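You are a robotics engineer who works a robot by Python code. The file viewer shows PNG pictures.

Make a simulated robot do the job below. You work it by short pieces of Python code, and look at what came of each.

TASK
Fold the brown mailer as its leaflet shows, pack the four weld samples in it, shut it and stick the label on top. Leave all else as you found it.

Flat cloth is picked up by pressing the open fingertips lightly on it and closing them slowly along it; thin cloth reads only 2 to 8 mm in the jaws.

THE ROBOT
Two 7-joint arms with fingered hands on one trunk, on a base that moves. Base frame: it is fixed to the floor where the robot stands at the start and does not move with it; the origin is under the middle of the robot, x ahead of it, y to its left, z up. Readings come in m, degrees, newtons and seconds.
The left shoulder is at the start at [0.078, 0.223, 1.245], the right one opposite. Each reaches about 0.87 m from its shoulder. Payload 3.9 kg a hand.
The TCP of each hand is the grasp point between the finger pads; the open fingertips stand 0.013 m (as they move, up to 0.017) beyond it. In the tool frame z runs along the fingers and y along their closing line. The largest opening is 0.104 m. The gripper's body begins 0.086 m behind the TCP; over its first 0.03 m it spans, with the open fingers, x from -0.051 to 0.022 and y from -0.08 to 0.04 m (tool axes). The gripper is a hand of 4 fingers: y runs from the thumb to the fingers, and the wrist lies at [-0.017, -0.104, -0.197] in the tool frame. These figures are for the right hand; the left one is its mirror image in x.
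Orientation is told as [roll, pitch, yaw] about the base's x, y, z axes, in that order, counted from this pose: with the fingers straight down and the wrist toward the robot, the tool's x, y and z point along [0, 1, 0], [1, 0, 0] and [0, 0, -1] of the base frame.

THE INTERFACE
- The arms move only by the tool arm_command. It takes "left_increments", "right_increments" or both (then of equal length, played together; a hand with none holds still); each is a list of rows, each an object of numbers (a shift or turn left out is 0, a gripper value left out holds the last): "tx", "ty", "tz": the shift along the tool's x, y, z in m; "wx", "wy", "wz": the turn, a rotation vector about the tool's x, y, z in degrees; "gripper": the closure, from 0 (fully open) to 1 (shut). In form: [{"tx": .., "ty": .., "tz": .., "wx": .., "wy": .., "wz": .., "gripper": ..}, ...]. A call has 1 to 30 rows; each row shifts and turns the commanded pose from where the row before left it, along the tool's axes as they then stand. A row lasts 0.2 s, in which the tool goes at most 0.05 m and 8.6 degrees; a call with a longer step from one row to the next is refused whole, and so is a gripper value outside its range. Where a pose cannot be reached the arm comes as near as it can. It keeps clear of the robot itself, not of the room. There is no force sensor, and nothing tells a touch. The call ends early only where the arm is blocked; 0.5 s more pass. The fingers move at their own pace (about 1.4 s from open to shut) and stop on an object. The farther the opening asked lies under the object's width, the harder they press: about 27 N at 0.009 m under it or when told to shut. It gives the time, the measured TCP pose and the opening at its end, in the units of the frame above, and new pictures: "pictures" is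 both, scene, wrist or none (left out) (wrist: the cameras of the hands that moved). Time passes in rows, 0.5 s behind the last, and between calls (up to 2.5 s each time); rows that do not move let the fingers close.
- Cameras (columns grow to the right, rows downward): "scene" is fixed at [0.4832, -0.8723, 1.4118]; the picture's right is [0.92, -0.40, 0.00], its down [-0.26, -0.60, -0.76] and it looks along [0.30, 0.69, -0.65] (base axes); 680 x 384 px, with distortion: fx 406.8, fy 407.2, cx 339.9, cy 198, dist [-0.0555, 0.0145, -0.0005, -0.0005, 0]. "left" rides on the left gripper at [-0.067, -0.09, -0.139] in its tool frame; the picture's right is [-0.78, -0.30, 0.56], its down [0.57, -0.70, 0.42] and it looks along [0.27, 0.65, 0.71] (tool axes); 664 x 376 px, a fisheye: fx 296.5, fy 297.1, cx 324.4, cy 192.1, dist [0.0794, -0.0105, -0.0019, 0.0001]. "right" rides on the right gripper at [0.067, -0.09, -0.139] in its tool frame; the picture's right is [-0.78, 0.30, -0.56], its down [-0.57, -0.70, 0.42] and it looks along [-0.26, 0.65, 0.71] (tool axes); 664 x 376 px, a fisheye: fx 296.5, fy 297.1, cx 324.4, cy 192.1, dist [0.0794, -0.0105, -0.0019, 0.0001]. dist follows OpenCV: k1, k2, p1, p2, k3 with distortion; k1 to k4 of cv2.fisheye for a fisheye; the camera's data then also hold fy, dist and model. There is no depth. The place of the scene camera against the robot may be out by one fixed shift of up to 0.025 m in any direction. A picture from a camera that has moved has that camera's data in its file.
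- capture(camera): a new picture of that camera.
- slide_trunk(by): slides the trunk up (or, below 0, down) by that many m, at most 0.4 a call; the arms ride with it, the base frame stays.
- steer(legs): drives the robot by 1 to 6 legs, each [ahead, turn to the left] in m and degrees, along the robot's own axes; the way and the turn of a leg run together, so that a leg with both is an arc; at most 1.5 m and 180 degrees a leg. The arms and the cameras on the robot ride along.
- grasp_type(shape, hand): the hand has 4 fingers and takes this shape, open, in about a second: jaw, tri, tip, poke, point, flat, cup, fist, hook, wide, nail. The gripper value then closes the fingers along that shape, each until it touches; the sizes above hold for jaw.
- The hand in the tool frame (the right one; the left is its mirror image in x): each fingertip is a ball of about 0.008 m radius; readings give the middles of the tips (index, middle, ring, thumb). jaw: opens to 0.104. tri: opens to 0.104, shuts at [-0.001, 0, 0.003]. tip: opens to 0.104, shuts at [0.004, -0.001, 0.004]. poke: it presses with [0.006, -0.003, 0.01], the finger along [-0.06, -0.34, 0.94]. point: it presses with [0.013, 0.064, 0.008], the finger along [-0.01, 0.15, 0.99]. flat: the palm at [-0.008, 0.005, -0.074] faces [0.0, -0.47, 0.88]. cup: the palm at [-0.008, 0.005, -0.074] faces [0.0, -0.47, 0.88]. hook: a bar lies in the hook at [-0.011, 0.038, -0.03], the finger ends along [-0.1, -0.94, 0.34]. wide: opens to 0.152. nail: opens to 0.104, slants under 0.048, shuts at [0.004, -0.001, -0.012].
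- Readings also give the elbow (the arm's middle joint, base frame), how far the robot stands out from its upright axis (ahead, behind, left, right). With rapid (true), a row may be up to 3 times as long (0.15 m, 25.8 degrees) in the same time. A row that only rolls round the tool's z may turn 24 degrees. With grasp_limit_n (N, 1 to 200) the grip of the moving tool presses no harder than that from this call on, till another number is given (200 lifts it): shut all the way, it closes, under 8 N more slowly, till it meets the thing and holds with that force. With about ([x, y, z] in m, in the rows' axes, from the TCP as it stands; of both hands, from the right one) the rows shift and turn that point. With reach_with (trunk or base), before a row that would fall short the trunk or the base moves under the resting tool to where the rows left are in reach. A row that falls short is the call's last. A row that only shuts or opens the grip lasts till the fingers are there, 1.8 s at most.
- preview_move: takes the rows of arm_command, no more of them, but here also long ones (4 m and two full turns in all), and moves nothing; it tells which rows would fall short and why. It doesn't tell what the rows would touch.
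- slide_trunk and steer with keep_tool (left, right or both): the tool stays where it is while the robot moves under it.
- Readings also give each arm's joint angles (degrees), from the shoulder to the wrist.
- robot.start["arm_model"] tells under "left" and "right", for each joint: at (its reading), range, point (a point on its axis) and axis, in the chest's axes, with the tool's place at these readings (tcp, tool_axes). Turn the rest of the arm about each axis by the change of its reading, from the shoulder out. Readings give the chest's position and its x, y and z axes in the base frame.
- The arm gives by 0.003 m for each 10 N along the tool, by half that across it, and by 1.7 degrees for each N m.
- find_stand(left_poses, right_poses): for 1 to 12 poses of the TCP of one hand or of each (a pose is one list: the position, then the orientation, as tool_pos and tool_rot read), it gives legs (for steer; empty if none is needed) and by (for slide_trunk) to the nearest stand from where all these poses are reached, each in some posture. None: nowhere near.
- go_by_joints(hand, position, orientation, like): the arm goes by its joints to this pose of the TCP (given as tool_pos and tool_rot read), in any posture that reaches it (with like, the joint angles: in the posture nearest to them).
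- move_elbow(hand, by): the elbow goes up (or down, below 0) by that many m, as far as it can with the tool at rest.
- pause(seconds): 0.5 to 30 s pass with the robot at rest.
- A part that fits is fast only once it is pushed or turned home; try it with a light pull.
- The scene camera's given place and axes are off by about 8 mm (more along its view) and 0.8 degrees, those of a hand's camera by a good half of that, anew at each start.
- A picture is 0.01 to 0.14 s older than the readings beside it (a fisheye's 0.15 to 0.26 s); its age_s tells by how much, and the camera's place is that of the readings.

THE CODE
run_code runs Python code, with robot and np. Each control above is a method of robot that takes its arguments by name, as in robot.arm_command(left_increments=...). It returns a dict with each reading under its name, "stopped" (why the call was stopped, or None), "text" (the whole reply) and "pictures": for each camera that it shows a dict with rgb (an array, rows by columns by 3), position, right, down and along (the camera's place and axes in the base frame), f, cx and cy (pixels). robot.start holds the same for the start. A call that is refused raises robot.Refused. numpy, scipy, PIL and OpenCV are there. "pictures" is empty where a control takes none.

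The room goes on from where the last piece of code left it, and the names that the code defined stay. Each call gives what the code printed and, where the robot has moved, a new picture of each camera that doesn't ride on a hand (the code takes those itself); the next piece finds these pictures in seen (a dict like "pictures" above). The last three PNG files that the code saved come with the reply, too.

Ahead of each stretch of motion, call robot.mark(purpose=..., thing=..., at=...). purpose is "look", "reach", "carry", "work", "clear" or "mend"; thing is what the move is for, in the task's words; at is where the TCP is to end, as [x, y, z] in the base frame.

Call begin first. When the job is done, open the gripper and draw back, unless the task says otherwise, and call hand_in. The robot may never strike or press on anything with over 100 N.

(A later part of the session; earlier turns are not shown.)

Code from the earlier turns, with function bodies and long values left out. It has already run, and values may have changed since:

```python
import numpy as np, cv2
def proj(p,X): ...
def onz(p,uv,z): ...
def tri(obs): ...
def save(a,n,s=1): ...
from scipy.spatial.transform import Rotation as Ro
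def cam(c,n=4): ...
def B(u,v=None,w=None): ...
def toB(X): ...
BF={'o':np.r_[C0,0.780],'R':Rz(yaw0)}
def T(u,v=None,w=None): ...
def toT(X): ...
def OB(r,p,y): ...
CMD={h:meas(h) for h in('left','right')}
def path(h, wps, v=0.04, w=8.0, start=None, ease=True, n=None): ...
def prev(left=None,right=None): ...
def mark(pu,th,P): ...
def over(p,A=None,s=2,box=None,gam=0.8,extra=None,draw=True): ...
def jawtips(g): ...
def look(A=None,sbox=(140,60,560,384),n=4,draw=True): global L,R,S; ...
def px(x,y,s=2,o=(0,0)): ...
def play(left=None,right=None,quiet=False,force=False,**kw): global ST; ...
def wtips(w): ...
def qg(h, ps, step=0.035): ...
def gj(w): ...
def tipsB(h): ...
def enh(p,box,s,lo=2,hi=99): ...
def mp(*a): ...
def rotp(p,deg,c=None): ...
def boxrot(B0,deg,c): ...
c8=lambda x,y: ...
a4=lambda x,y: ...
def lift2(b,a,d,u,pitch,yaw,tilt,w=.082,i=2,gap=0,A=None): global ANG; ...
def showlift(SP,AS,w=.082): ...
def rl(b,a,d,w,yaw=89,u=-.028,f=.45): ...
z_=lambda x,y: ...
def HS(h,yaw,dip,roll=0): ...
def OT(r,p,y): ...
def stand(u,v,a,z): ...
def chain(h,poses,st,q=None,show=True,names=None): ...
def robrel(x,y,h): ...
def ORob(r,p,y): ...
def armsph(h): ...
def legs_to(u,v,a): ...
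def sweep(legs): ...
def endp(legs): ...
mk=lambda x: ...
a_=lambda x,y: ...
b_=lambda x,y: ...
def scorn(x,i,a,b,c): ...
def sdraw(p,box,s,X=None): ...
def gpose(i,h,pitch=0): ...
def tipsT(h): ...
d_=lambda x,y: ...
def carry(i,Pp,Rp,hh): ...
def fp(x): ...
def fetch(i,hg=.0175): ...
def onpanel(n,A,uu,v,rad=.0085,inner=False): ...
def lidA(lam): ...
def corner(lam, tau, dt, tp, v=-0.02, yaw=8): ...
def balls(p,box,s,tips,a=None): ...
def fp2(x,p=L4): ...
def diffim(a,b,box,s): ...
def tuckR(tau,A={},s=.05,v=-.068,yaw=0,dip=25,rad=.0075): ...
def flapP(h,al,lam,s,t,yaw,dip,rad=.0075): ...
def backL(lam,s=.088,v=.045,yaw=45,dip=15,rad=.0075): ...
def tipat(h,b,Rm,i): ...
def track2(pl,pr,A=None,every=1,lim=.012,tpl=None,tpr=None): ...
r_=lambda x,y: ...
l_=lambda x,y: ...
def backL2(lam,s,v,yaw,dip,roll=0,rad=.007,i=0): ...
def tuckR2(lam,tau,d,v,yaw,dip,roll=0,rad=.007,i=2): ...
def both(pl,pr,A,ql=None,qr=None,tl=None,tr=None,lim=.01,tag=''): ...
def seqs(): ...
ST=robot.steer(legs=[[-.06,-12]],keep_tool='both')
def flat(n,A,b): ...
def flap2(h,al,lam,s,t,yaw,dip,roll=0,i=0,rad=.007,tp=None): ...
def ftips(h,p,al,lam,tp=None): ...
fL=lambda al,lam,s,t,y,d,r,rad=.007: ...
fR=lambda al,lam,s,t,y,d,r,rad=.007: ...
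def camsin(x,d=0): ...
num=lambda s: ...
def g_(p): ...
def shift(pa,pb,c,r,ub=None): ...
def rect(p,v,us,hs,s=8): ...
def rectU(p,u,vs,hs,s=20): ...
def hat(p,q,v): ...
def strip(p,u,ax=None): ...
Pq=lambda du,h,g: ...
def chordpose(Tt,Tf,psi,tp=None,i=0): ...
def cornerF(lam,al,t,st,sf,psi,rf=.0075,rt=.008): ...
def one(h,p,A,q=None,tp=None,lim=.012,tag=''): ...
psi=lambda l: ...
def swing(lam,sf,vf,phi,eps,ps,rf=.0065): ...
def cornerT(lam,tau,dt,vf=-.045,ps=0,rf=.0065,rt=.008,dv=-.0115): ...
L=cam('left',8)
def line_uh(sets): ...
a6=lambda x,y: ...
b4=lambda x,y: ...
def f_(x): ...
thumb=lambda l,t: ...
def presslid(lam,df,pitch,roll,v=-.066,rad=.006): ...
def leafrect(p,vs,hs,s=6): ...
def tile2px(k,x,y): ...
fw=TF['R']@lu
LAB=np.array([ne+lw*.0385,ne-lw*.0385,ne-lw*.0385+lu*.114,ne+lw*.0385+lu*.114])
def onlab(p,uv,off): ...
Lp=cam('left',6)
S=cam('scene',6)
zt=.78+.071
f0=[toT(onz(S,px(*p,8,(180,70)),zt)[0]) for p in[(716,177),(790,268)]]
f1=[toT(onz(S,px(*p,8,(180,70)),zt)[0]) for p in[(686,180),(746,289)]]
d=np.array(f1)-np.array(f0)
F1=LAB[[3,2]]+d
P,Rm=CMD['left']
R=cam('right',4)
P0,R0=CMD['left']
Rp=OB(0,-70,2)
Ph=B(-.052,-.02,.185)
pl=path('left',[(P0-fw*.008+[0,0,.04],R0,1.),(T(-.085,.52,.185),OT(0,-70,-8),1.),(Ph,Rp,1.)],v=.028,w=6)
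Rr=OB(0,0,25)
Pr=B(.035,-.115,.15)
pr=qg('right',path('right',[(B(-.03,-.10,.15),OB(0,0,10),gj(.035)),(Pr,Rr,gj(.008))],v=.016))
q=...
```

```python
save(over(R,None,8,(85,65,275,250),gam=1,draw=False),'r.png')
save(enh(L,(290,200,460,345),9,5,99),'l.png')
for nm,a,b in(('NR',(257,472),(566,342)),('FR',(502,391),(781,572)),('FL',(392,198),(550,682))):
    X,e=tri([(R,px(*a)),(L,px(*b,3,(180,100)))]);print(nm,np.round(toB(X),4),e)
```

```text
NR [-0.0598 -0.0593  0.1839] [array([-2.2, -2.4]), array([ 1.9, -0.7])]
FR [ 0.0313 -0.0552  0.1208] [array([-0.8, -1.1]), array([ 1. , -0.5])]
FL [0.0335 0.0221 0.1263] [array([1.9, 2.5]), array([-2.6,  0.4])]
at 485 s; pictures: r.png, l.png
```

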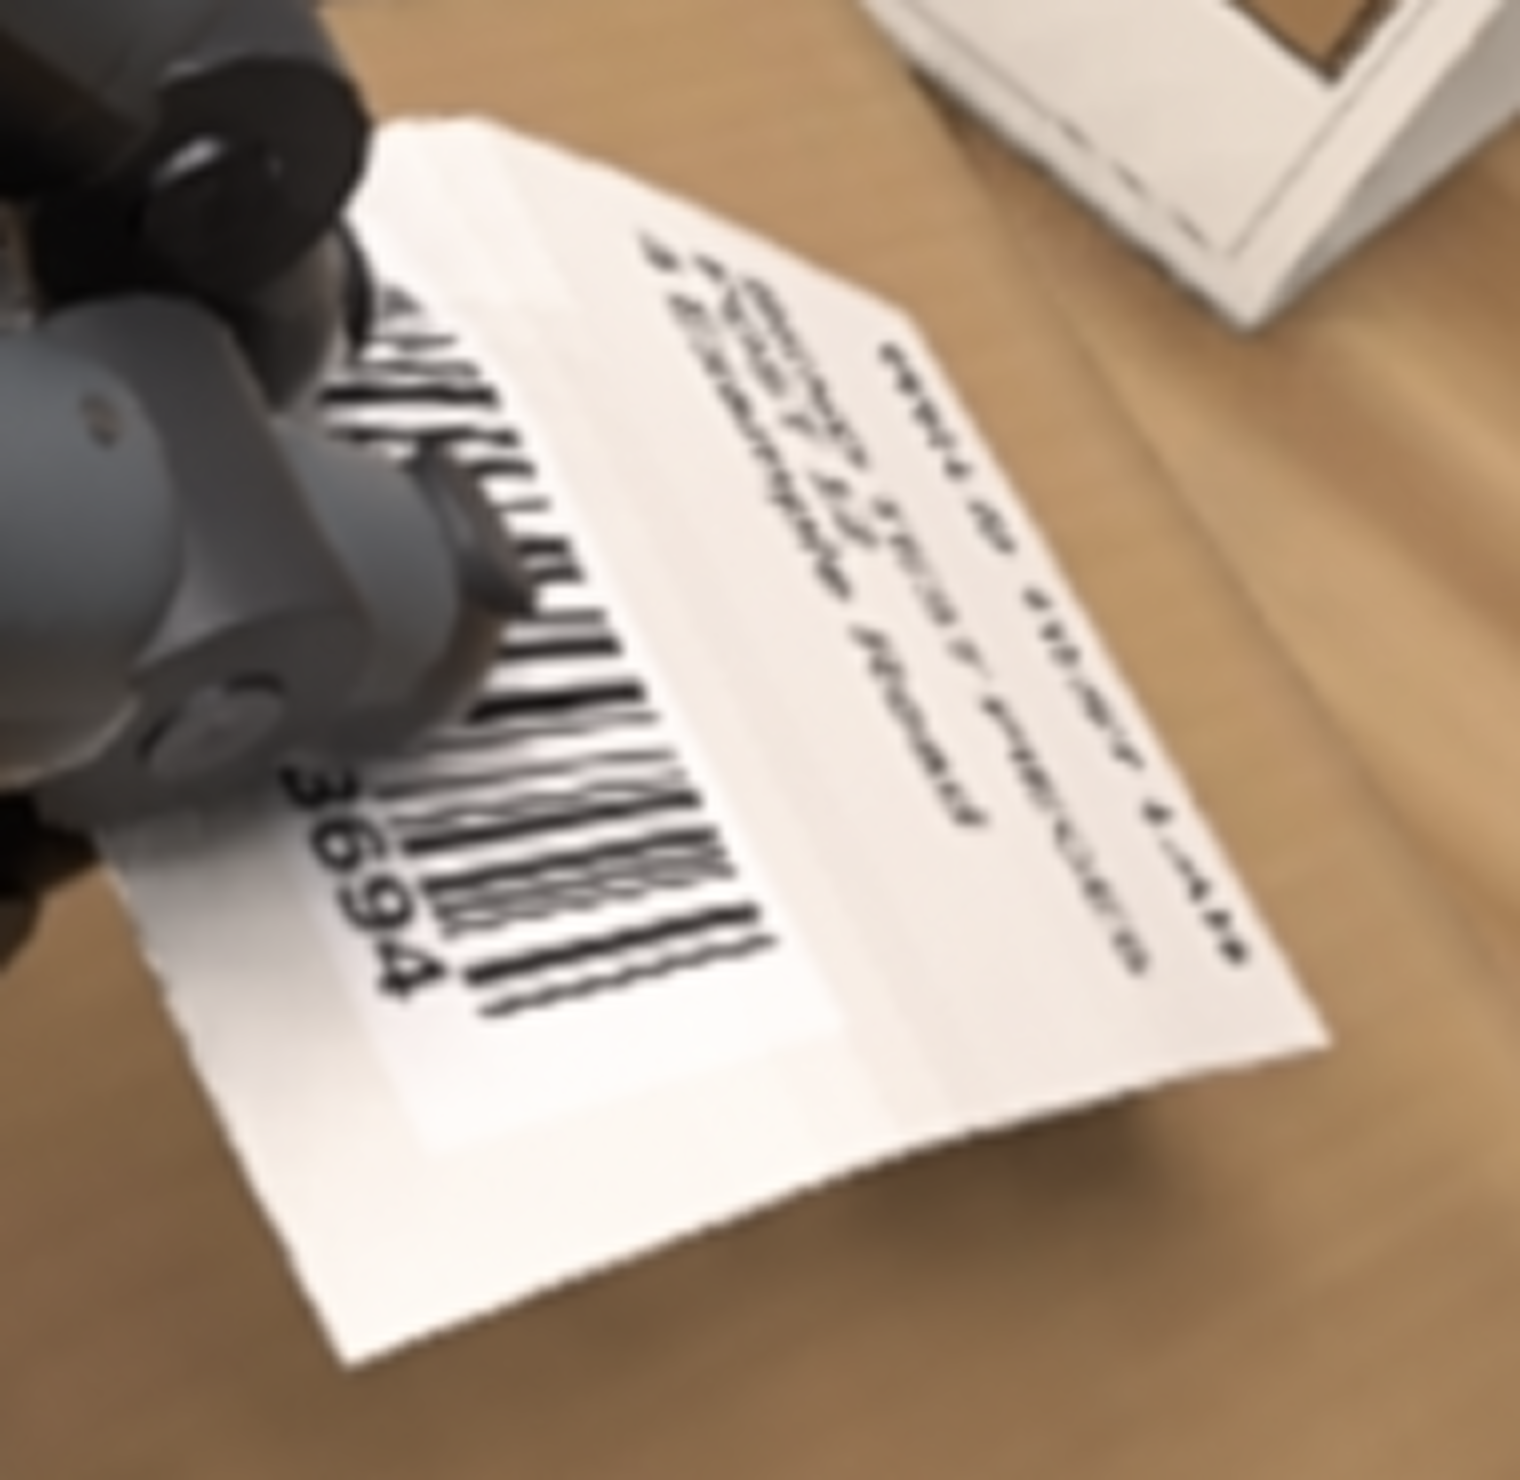

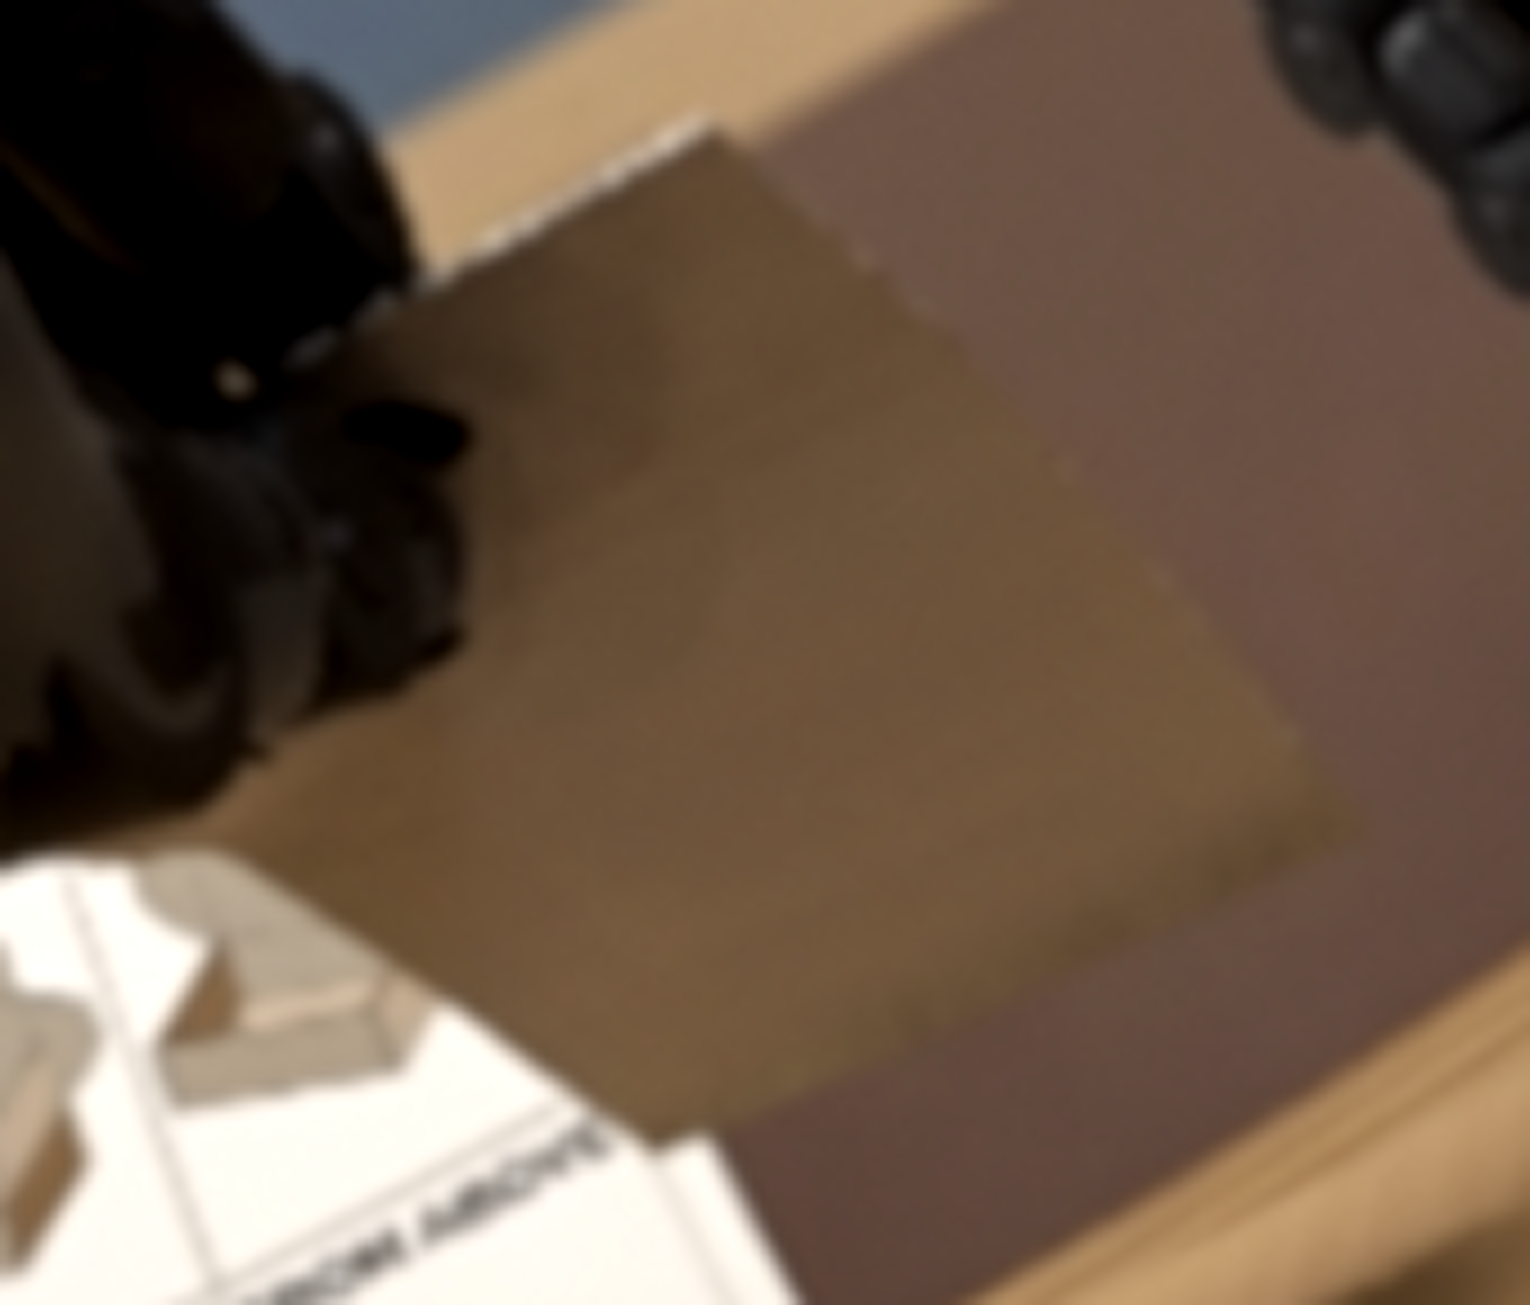

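```python
RX=lambda a:BF['R']@Ro.from_euler('x',a,degrees=True).as_matrix()@BF['R'].T
def Lh(al): return RX(-3.5)@OB(0,-90+al,2)
Pt=B(-.029,-.0205,.151)
pl=path('left',[(Pt,Lh(20),1.)],v=.012,w=4)
arc=path('left',[(B(-.034,-.0205,.139),Lh(23),1.),(B(-.040,-.0205,.124),Lh(29),1.),(B(-.040,-.0205,.111),Lh(35),1.)],v=.007,w=4,start=(Pt,Lh(20),1.))
track2(pl+arc,None,None,1,.02)
prev(left=pl+arc)
mark('carry','label',Pt)
play(left=pl)
look(n=6)
TGT=B(np.array([[-.057,-.0585,.083],[.057,-.0585,.0855],[.057,.0185,.0855],[-.057,.0185,.083]]))
save(over(R,None,4,(0,30,350,376),gam=1,draw=False,extra=TGT),'r.png')
save(over(L,None,4,(250,150,620,376),gam=.7,draw=False,extra=TGT),'l.png')
save(over(S,None,7,(200,90,370,260),draw=False,extra=TGT),'s.png')
```

```text
0 LR55  | l [-0.042, -0.027, 0.187] q4 115 m20 
1 LR60  | l [-0.037, -0.027, 0.179] q4 113 m24 
2 LR66  | l [-0.031, -0.027, 0.17] q4 110 m27 
3 LR72  | l [-0.025, -0.027, 0.162] q4 108 m29 
4 LR76  | l [-0.022, -0.027, 0.158] q4 107 m30 
5 LR77  | l [-0.023, -0.027, 0.155] q4 107 m31 
6 LR81  | l [-0.026, -0.027, 0.149] q4 108 m32 
7 LR84  | l [-0.028, -0.027, 0.143] q4 109 m32 
8 LR87  | l [-0.03, -0.027, 0.137] q4 110 m33 
9 LR91  | l [-0.032, -0.027, 0.132] q4 111 m32 
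10 LR92  | l [-0.032, -0.027, 0.125] q4 111 m32 F:18(#42) lid:19(#46)
11 LR94  | l [-0.032, -0.027, 0.119] q4 111 m32 F:15(#42) lid:13(#46) tuck:17(#43)
12 LR94  | l [-0.032, -0.027, 0.116] q4 112 m31 F:13(#42) lid:10(#46) tuck:15(#43)
13 rows: every row is in reach
left fingertips at the last pose, as now bent (base frame): [[0.642, -0.24, 0.893], [0.647, -0.222, 0.895], [0.644, -0.202, 0.892], [0.636, -0.232, 0.884]]
left B [-0.028  -0.0202  0.1516] err mm [1.  0.3 0.6] deg 0.1 w 0.0 q [-5.4, 4.2, -33.9, 106.6, 73.9, 29.9, -76.8]
right B [ 0.0344 -0.1155  0.1499] err mm [-0.6 -0.5 -0.1] deg 0.3 w 0.0059 q [56.8, 49.4, -66.1, 100.9, 43.3, -58.1, 51.6]
at 486 s; pictures: scene, r.png, l.png, s.png
```

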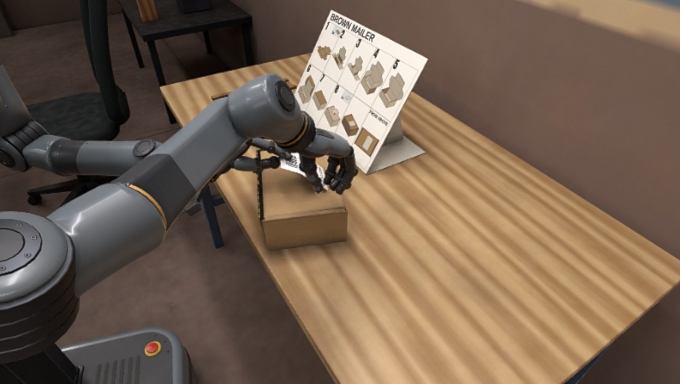

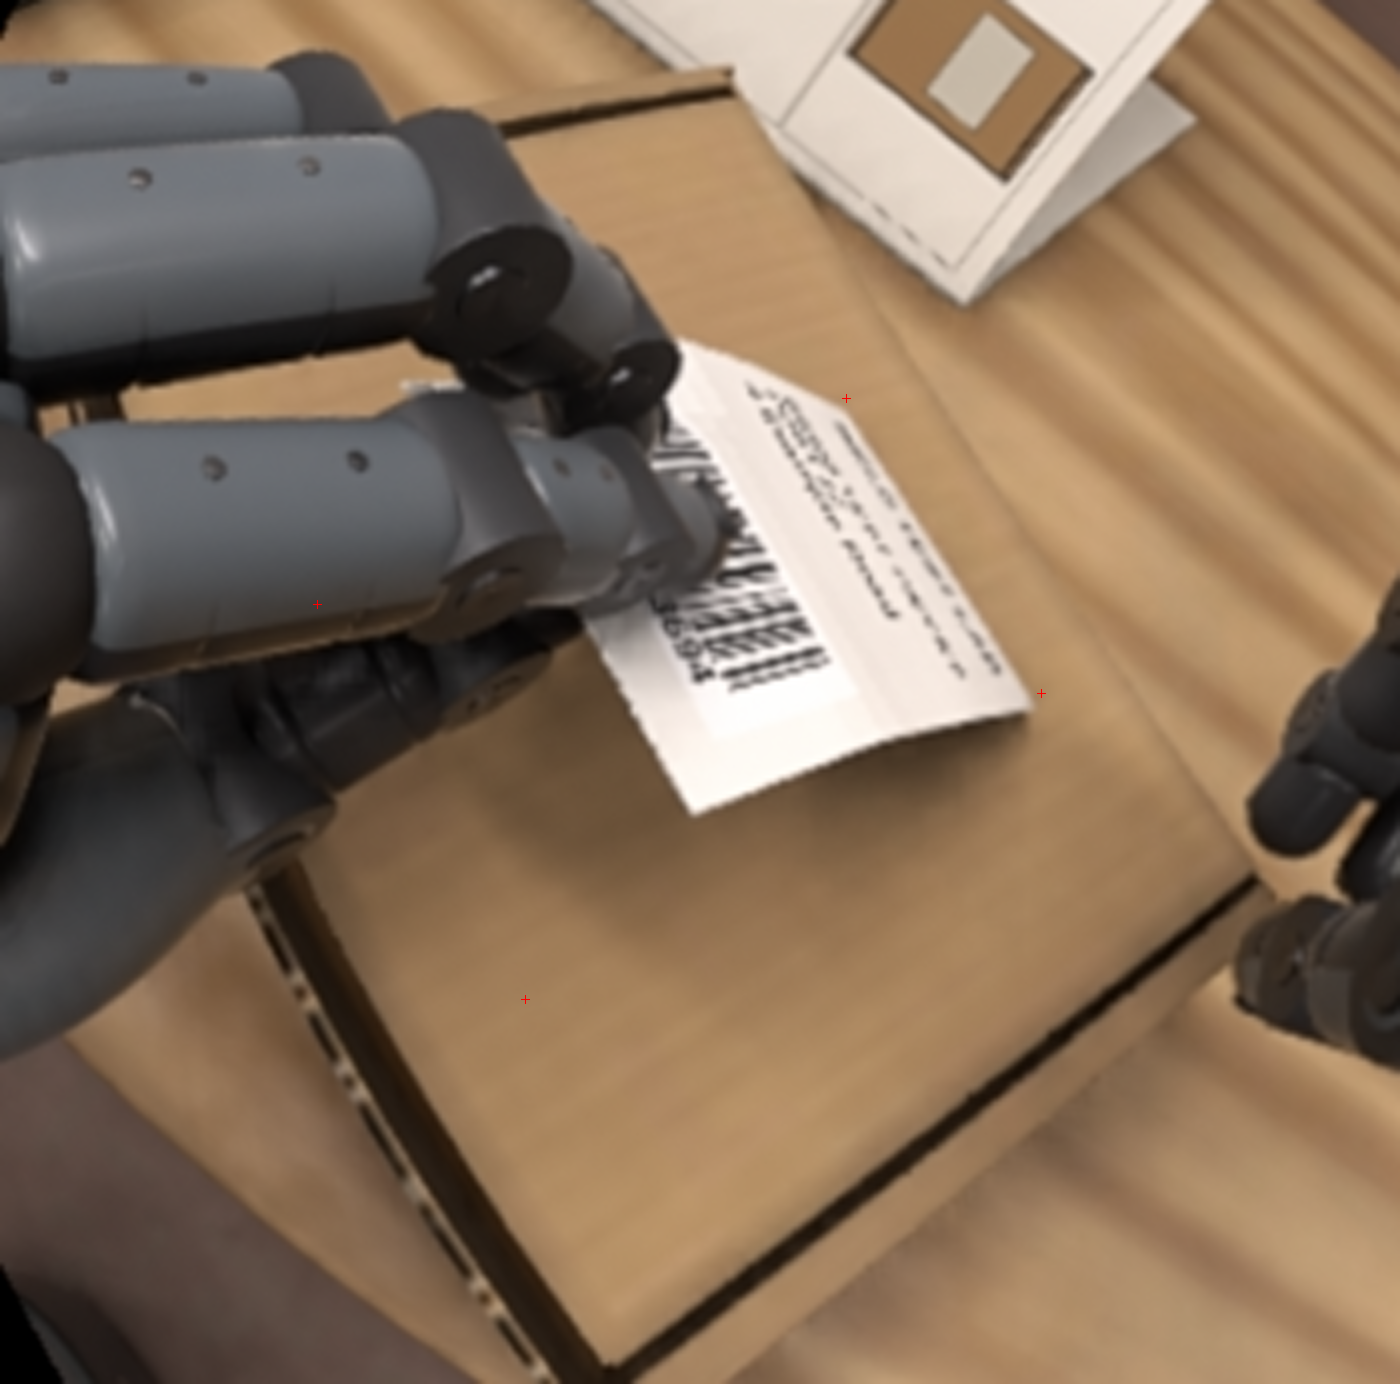

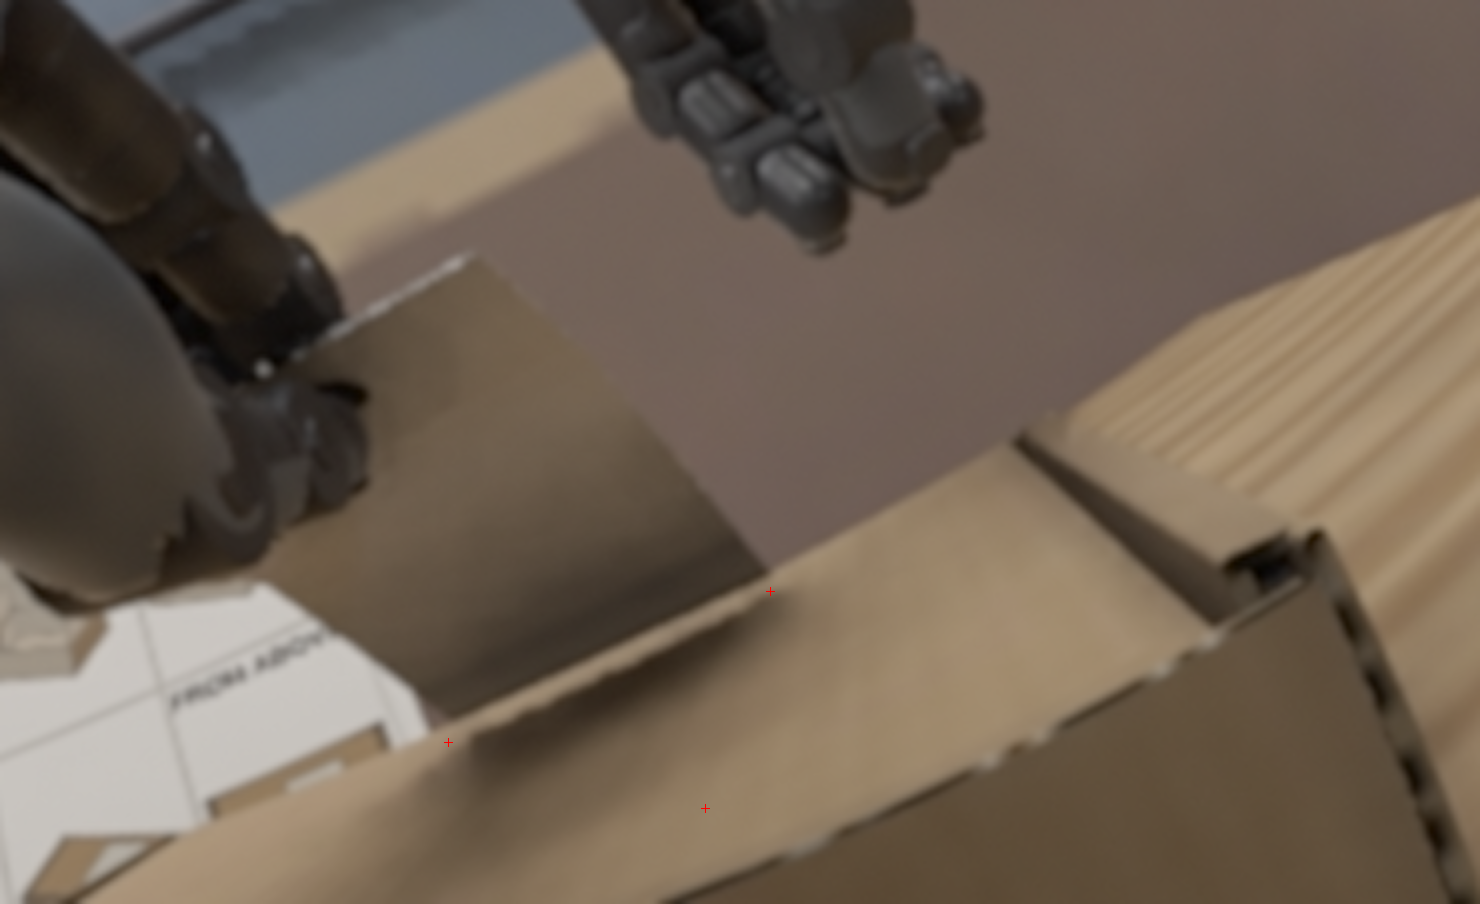

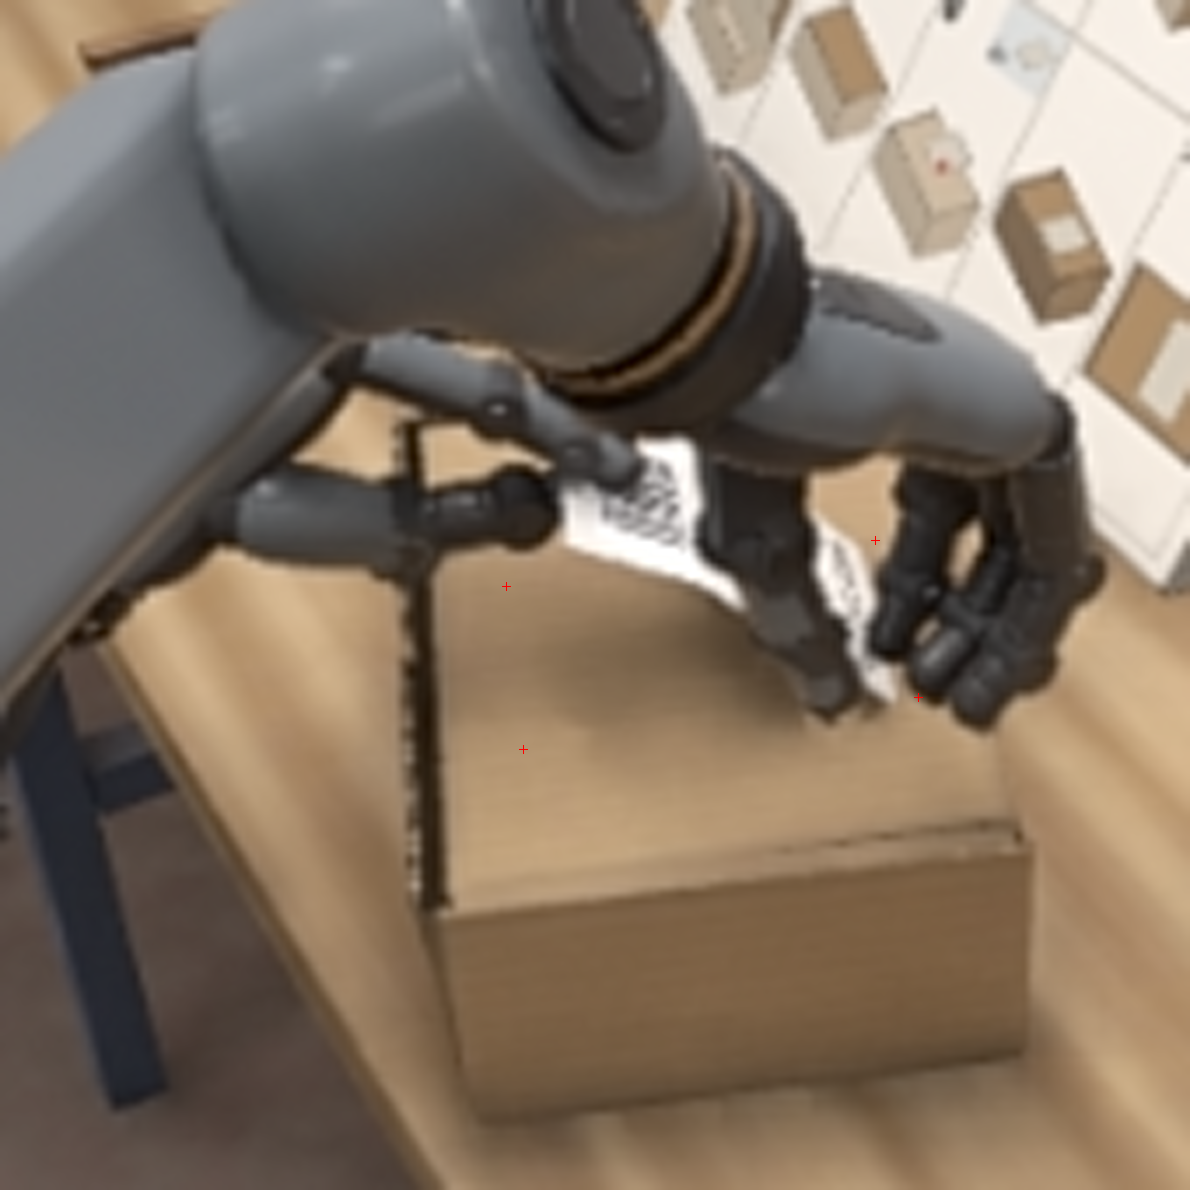

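```python
X,e=tri([(R,px(1033,711,4,(0,30))),(L,px(771,570,4,(250,150)))]);print('FR',np.round(toB(X),4),e)
X2,e=tri([(R,px(842,408,4,(0,30))),(L,px(448,722,4,(250,150)))]);print('FL',np.round(toB(X2),4),e)
du=float(np.clip(.057-(toB(X)[0]+toB(X2)[0])/2-.001,-.002,.005));print(du)
arc=path('left',[(B(-.029+du,-.0205,.146),Lh(20.5),1.),(B(-.035+du,-.0205,.137),Lh(23),1.),(B(-.041+du,-.0205,.124),Lh(29),1.),(B(-.0415+du,-.0205,.111),Lh(35),1.)],v=.007,w=4)
mark('carry','label',arc[-1][0])
play(left=arc)
print(np.round(ST['left_fingertips'],4),tipsB('left'))
def look3(draw=False):
    global L,R,S
    L=cam('left',5);R=cam('right',5);S=cam('scene',5)
    save(over(R,None,4,(0,30,370,376),gam=1,draw=draw,extra=TGT),'r.png')
    save(over(L,None,4,(250,100,620,376),gam=.7,draw=draw,extra=TGT),'l.png')
    save(over(S,None,7,(200,90,370,260),draw=draw,extra=TGT),'s.png')
look3()
```

```text
FR [ 0.0499 -0.0615  0.0901] [array([0.1, 0.1]), array([-0.1,  0.1])]
FL [0.0517 0.0142 0.0903] [array([-0., -0.]), array([0., 0.])]
0.005
left B [-0.0366 -0.0203  0.1125] err mm [-0.1  0.2  1.5] deg 0.2 w 0.0 q [-2.0, 13.2, -33.4, 111.4, 115.4, 33.7, -106.0]
right B [ 0.0345 -0.1151  0.15  ] err mm [-0.5 -0.1  0. ] deg 0.3 w 0.0059 q [56.8, 49.4, -66.1, 100.9, 43.3, -58.1, 51.6]
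[[-0.0069  0.0036  0.0044]
 [ 0.0103  0.0055  0.003 ]
 [ 0.0298  0.0017 -0.0009]
 [ 0.0001 -0.0071  0.0013]] [[-0.0307 -0.0269  0.1133]
 [-0.0314 -0.0096  0.1147]
 [-0.0375  0.0096  0.1126]
 [-0.0396 -0.0207  0.1059]]
at 488 s; pictures: scene, r.png, l.png, s.png
```

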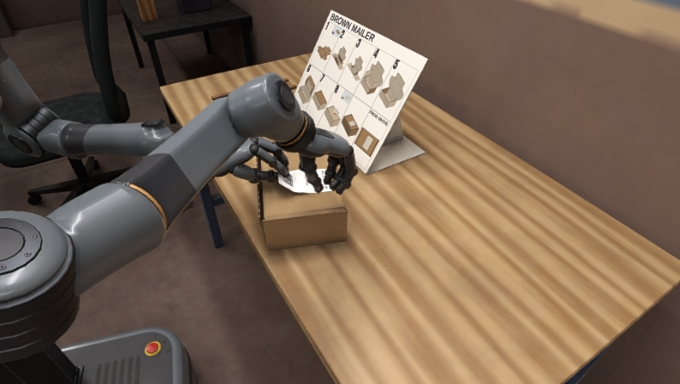

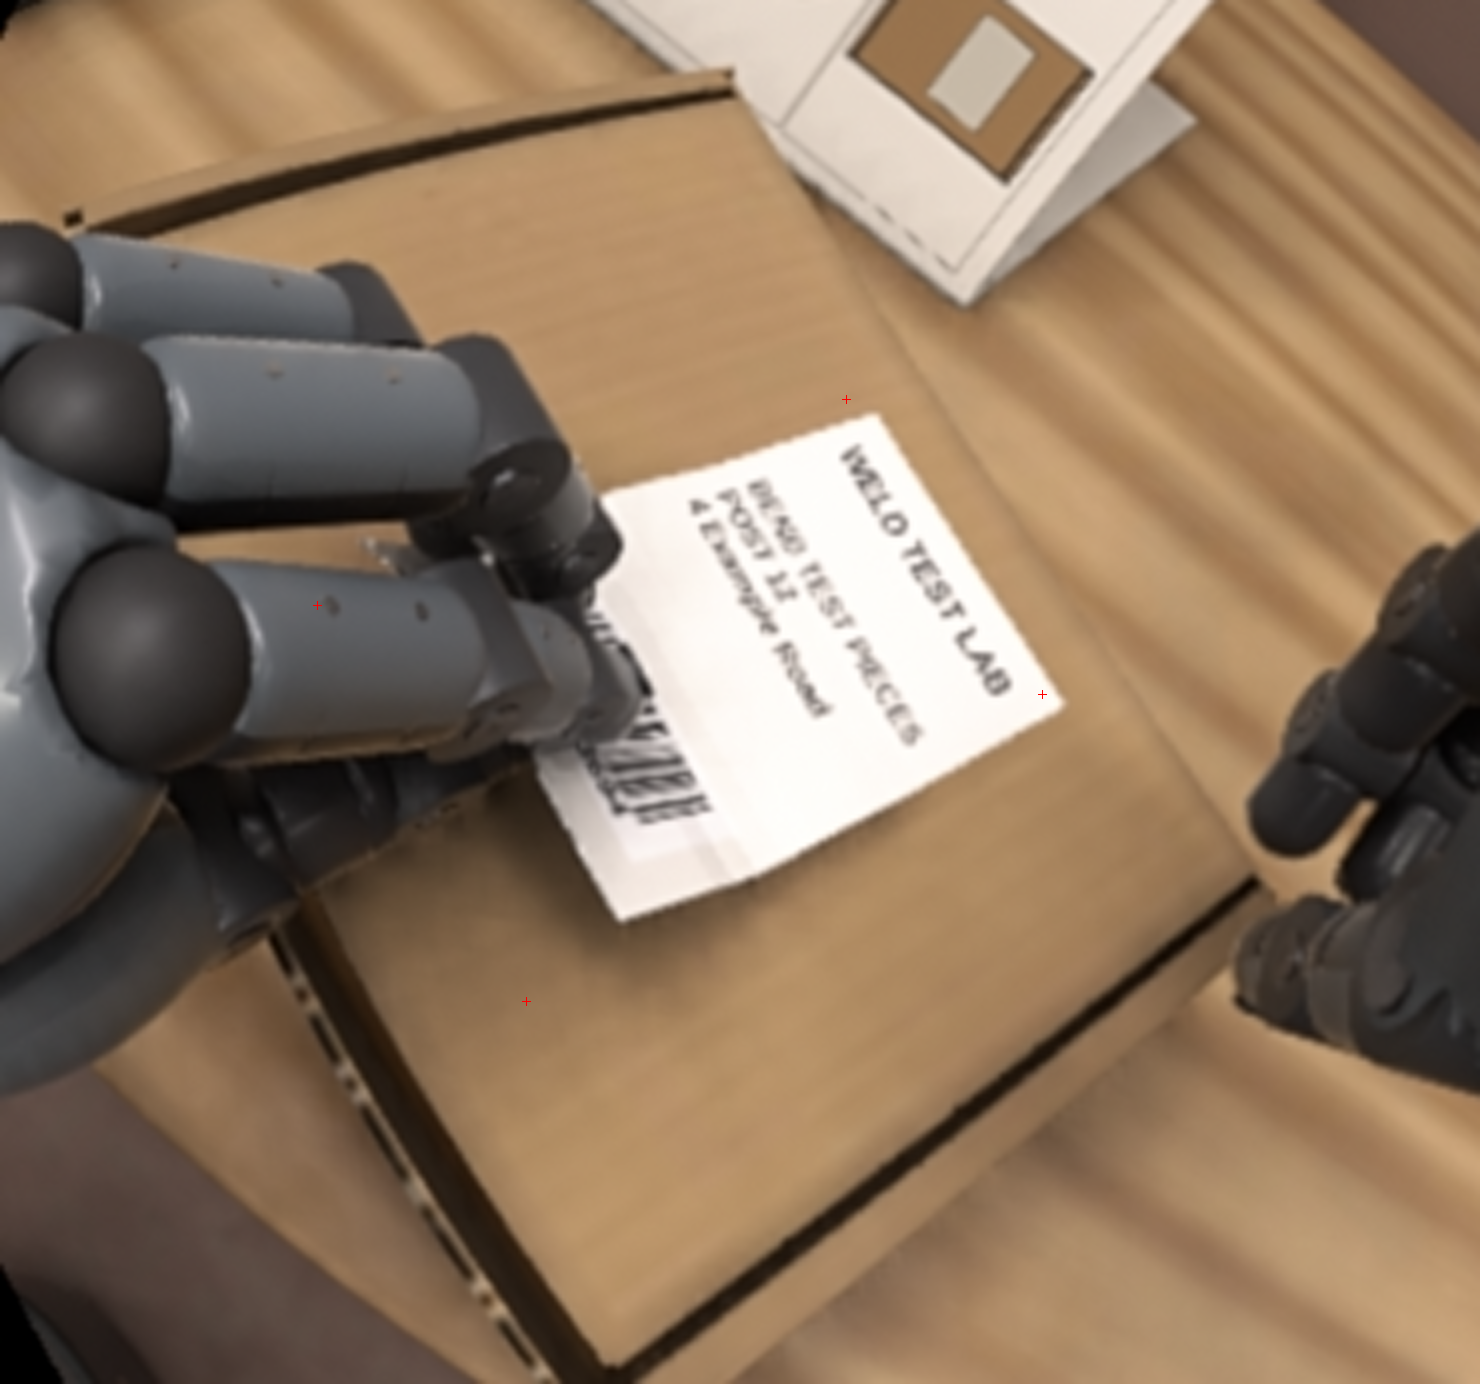

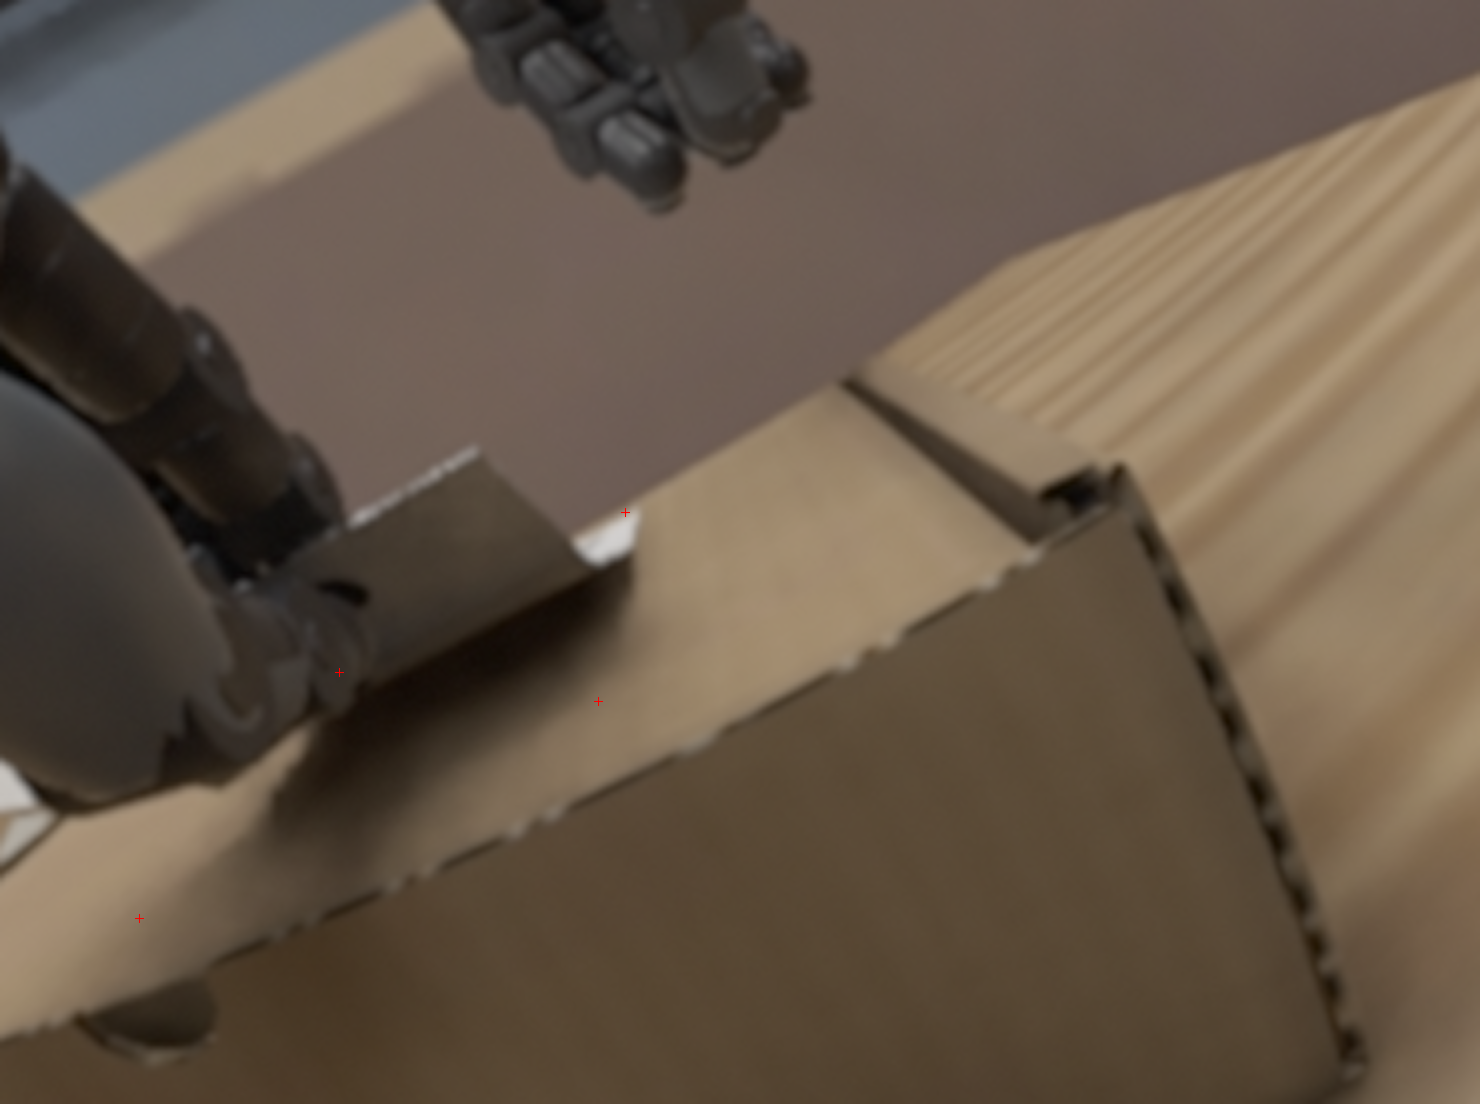

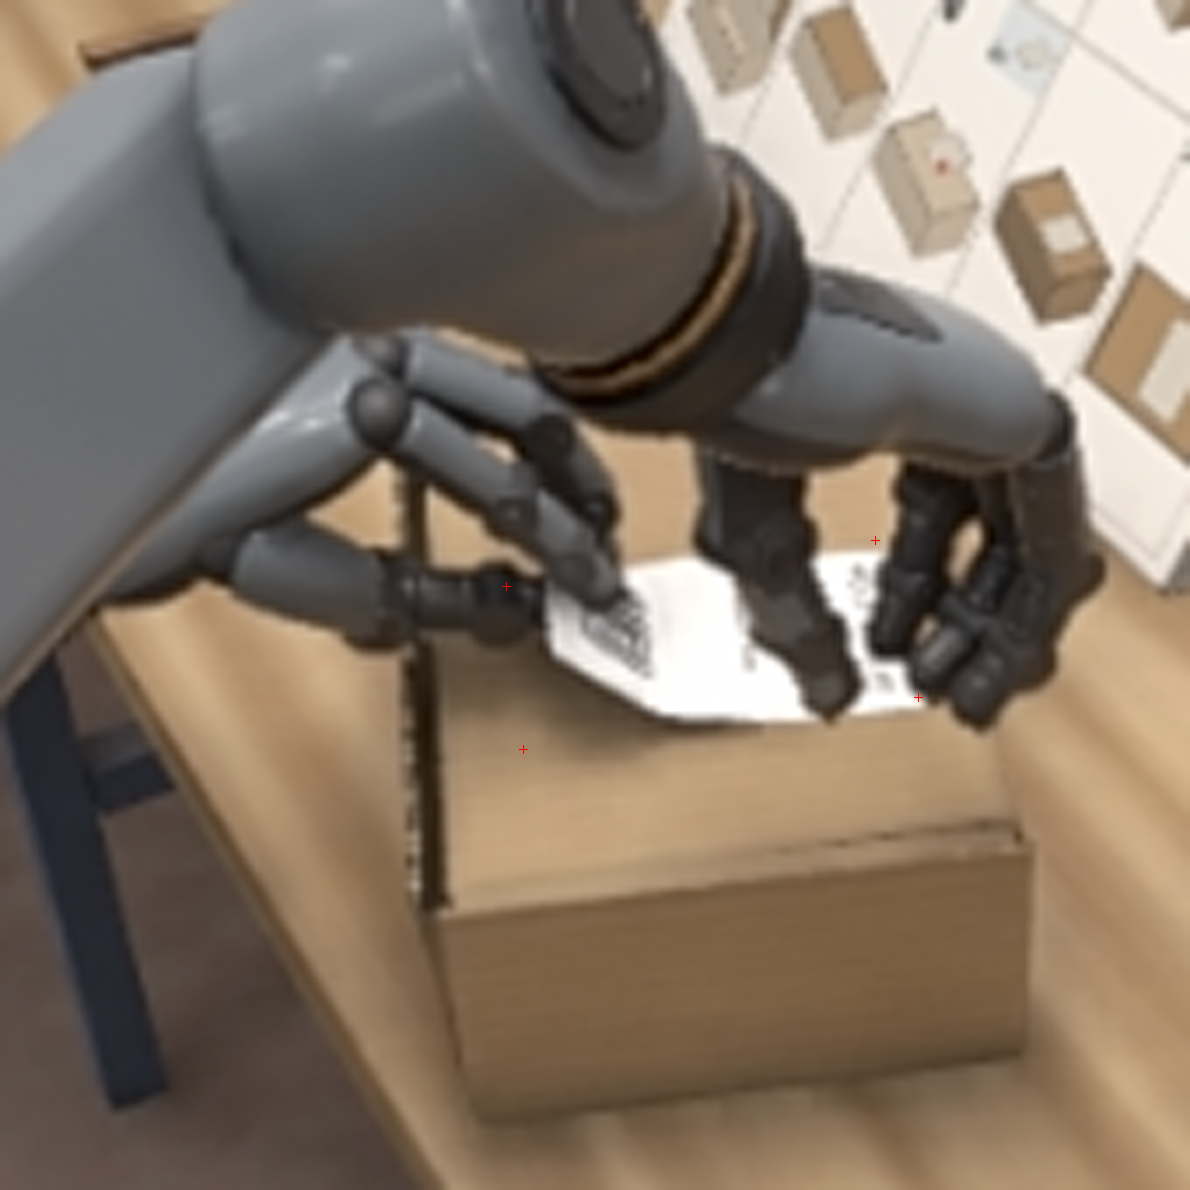

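```python
def lidtop(p,s=5,h0=.0843,mk=True):
    Vv,U=np.meshgrid(np.arange(.14,-.14,-.001/s),np.arange(.10,-.10,-.001/s))
    X=B(np.c_[U.ravel(),Vv.ravel(),h0+.022*U.ravel()]);q=proj(p,X).reshape(*U.shape,2).astype(np.float32)
    a=np.ascontiguousarray(np.clip(cv2.remap(p['rgb'].astype(np.float32),q[...,0],q[...,1],cv2.INTER_CUBIC),0,255).astype(np.uint8))
    f=lambda u,v:(int((.14-v)*1000*s),int((.10-u)*1000*s))
    if mk:
        cv2.rectangle(a,f(.057,.0185),f(-.057,-.0585),(255,0,0),1);cv2.rectangle(a,f(.083,.125),f(-.083,-.125),(0,90,255),1)
    return a
save(lidtop(R),'r.png');save(lidtop(S),'s.png')
for p in[(1066,705),(876,411),(755,878)]: print(np.round(toB(onz(R,px(*p,4,(0,30)),.78+.086)[0]),4))
X,e=tri([(R,px(755,878,4,(0,30))),(L,px(595,566,4,(250,100)))]);print('hinge',np.round(toB(X),4),e)
X,e=tri([(R,px(621,922,4,(0,30))),(L,px(478,448,4,(250,100)))]);print('NR',np.round(toB(X),4),e)
```

```text
[ 0.06   -0.0629  0.086 ]
[0.0615 0.0134 0.086 ]
[-0.0138 -0.0609  0.086 ]
hinge [-0.0155 -0.0606  0.0911] [array([-1. , -1.2]), array([ 1.5, -0.7])]
NR [-0.0435 -0.0601  0.1178] [array([-1.1, -1.2]), array([ 1.5, -0.7])]
at 488 s; pictures: r.png, s.png
```

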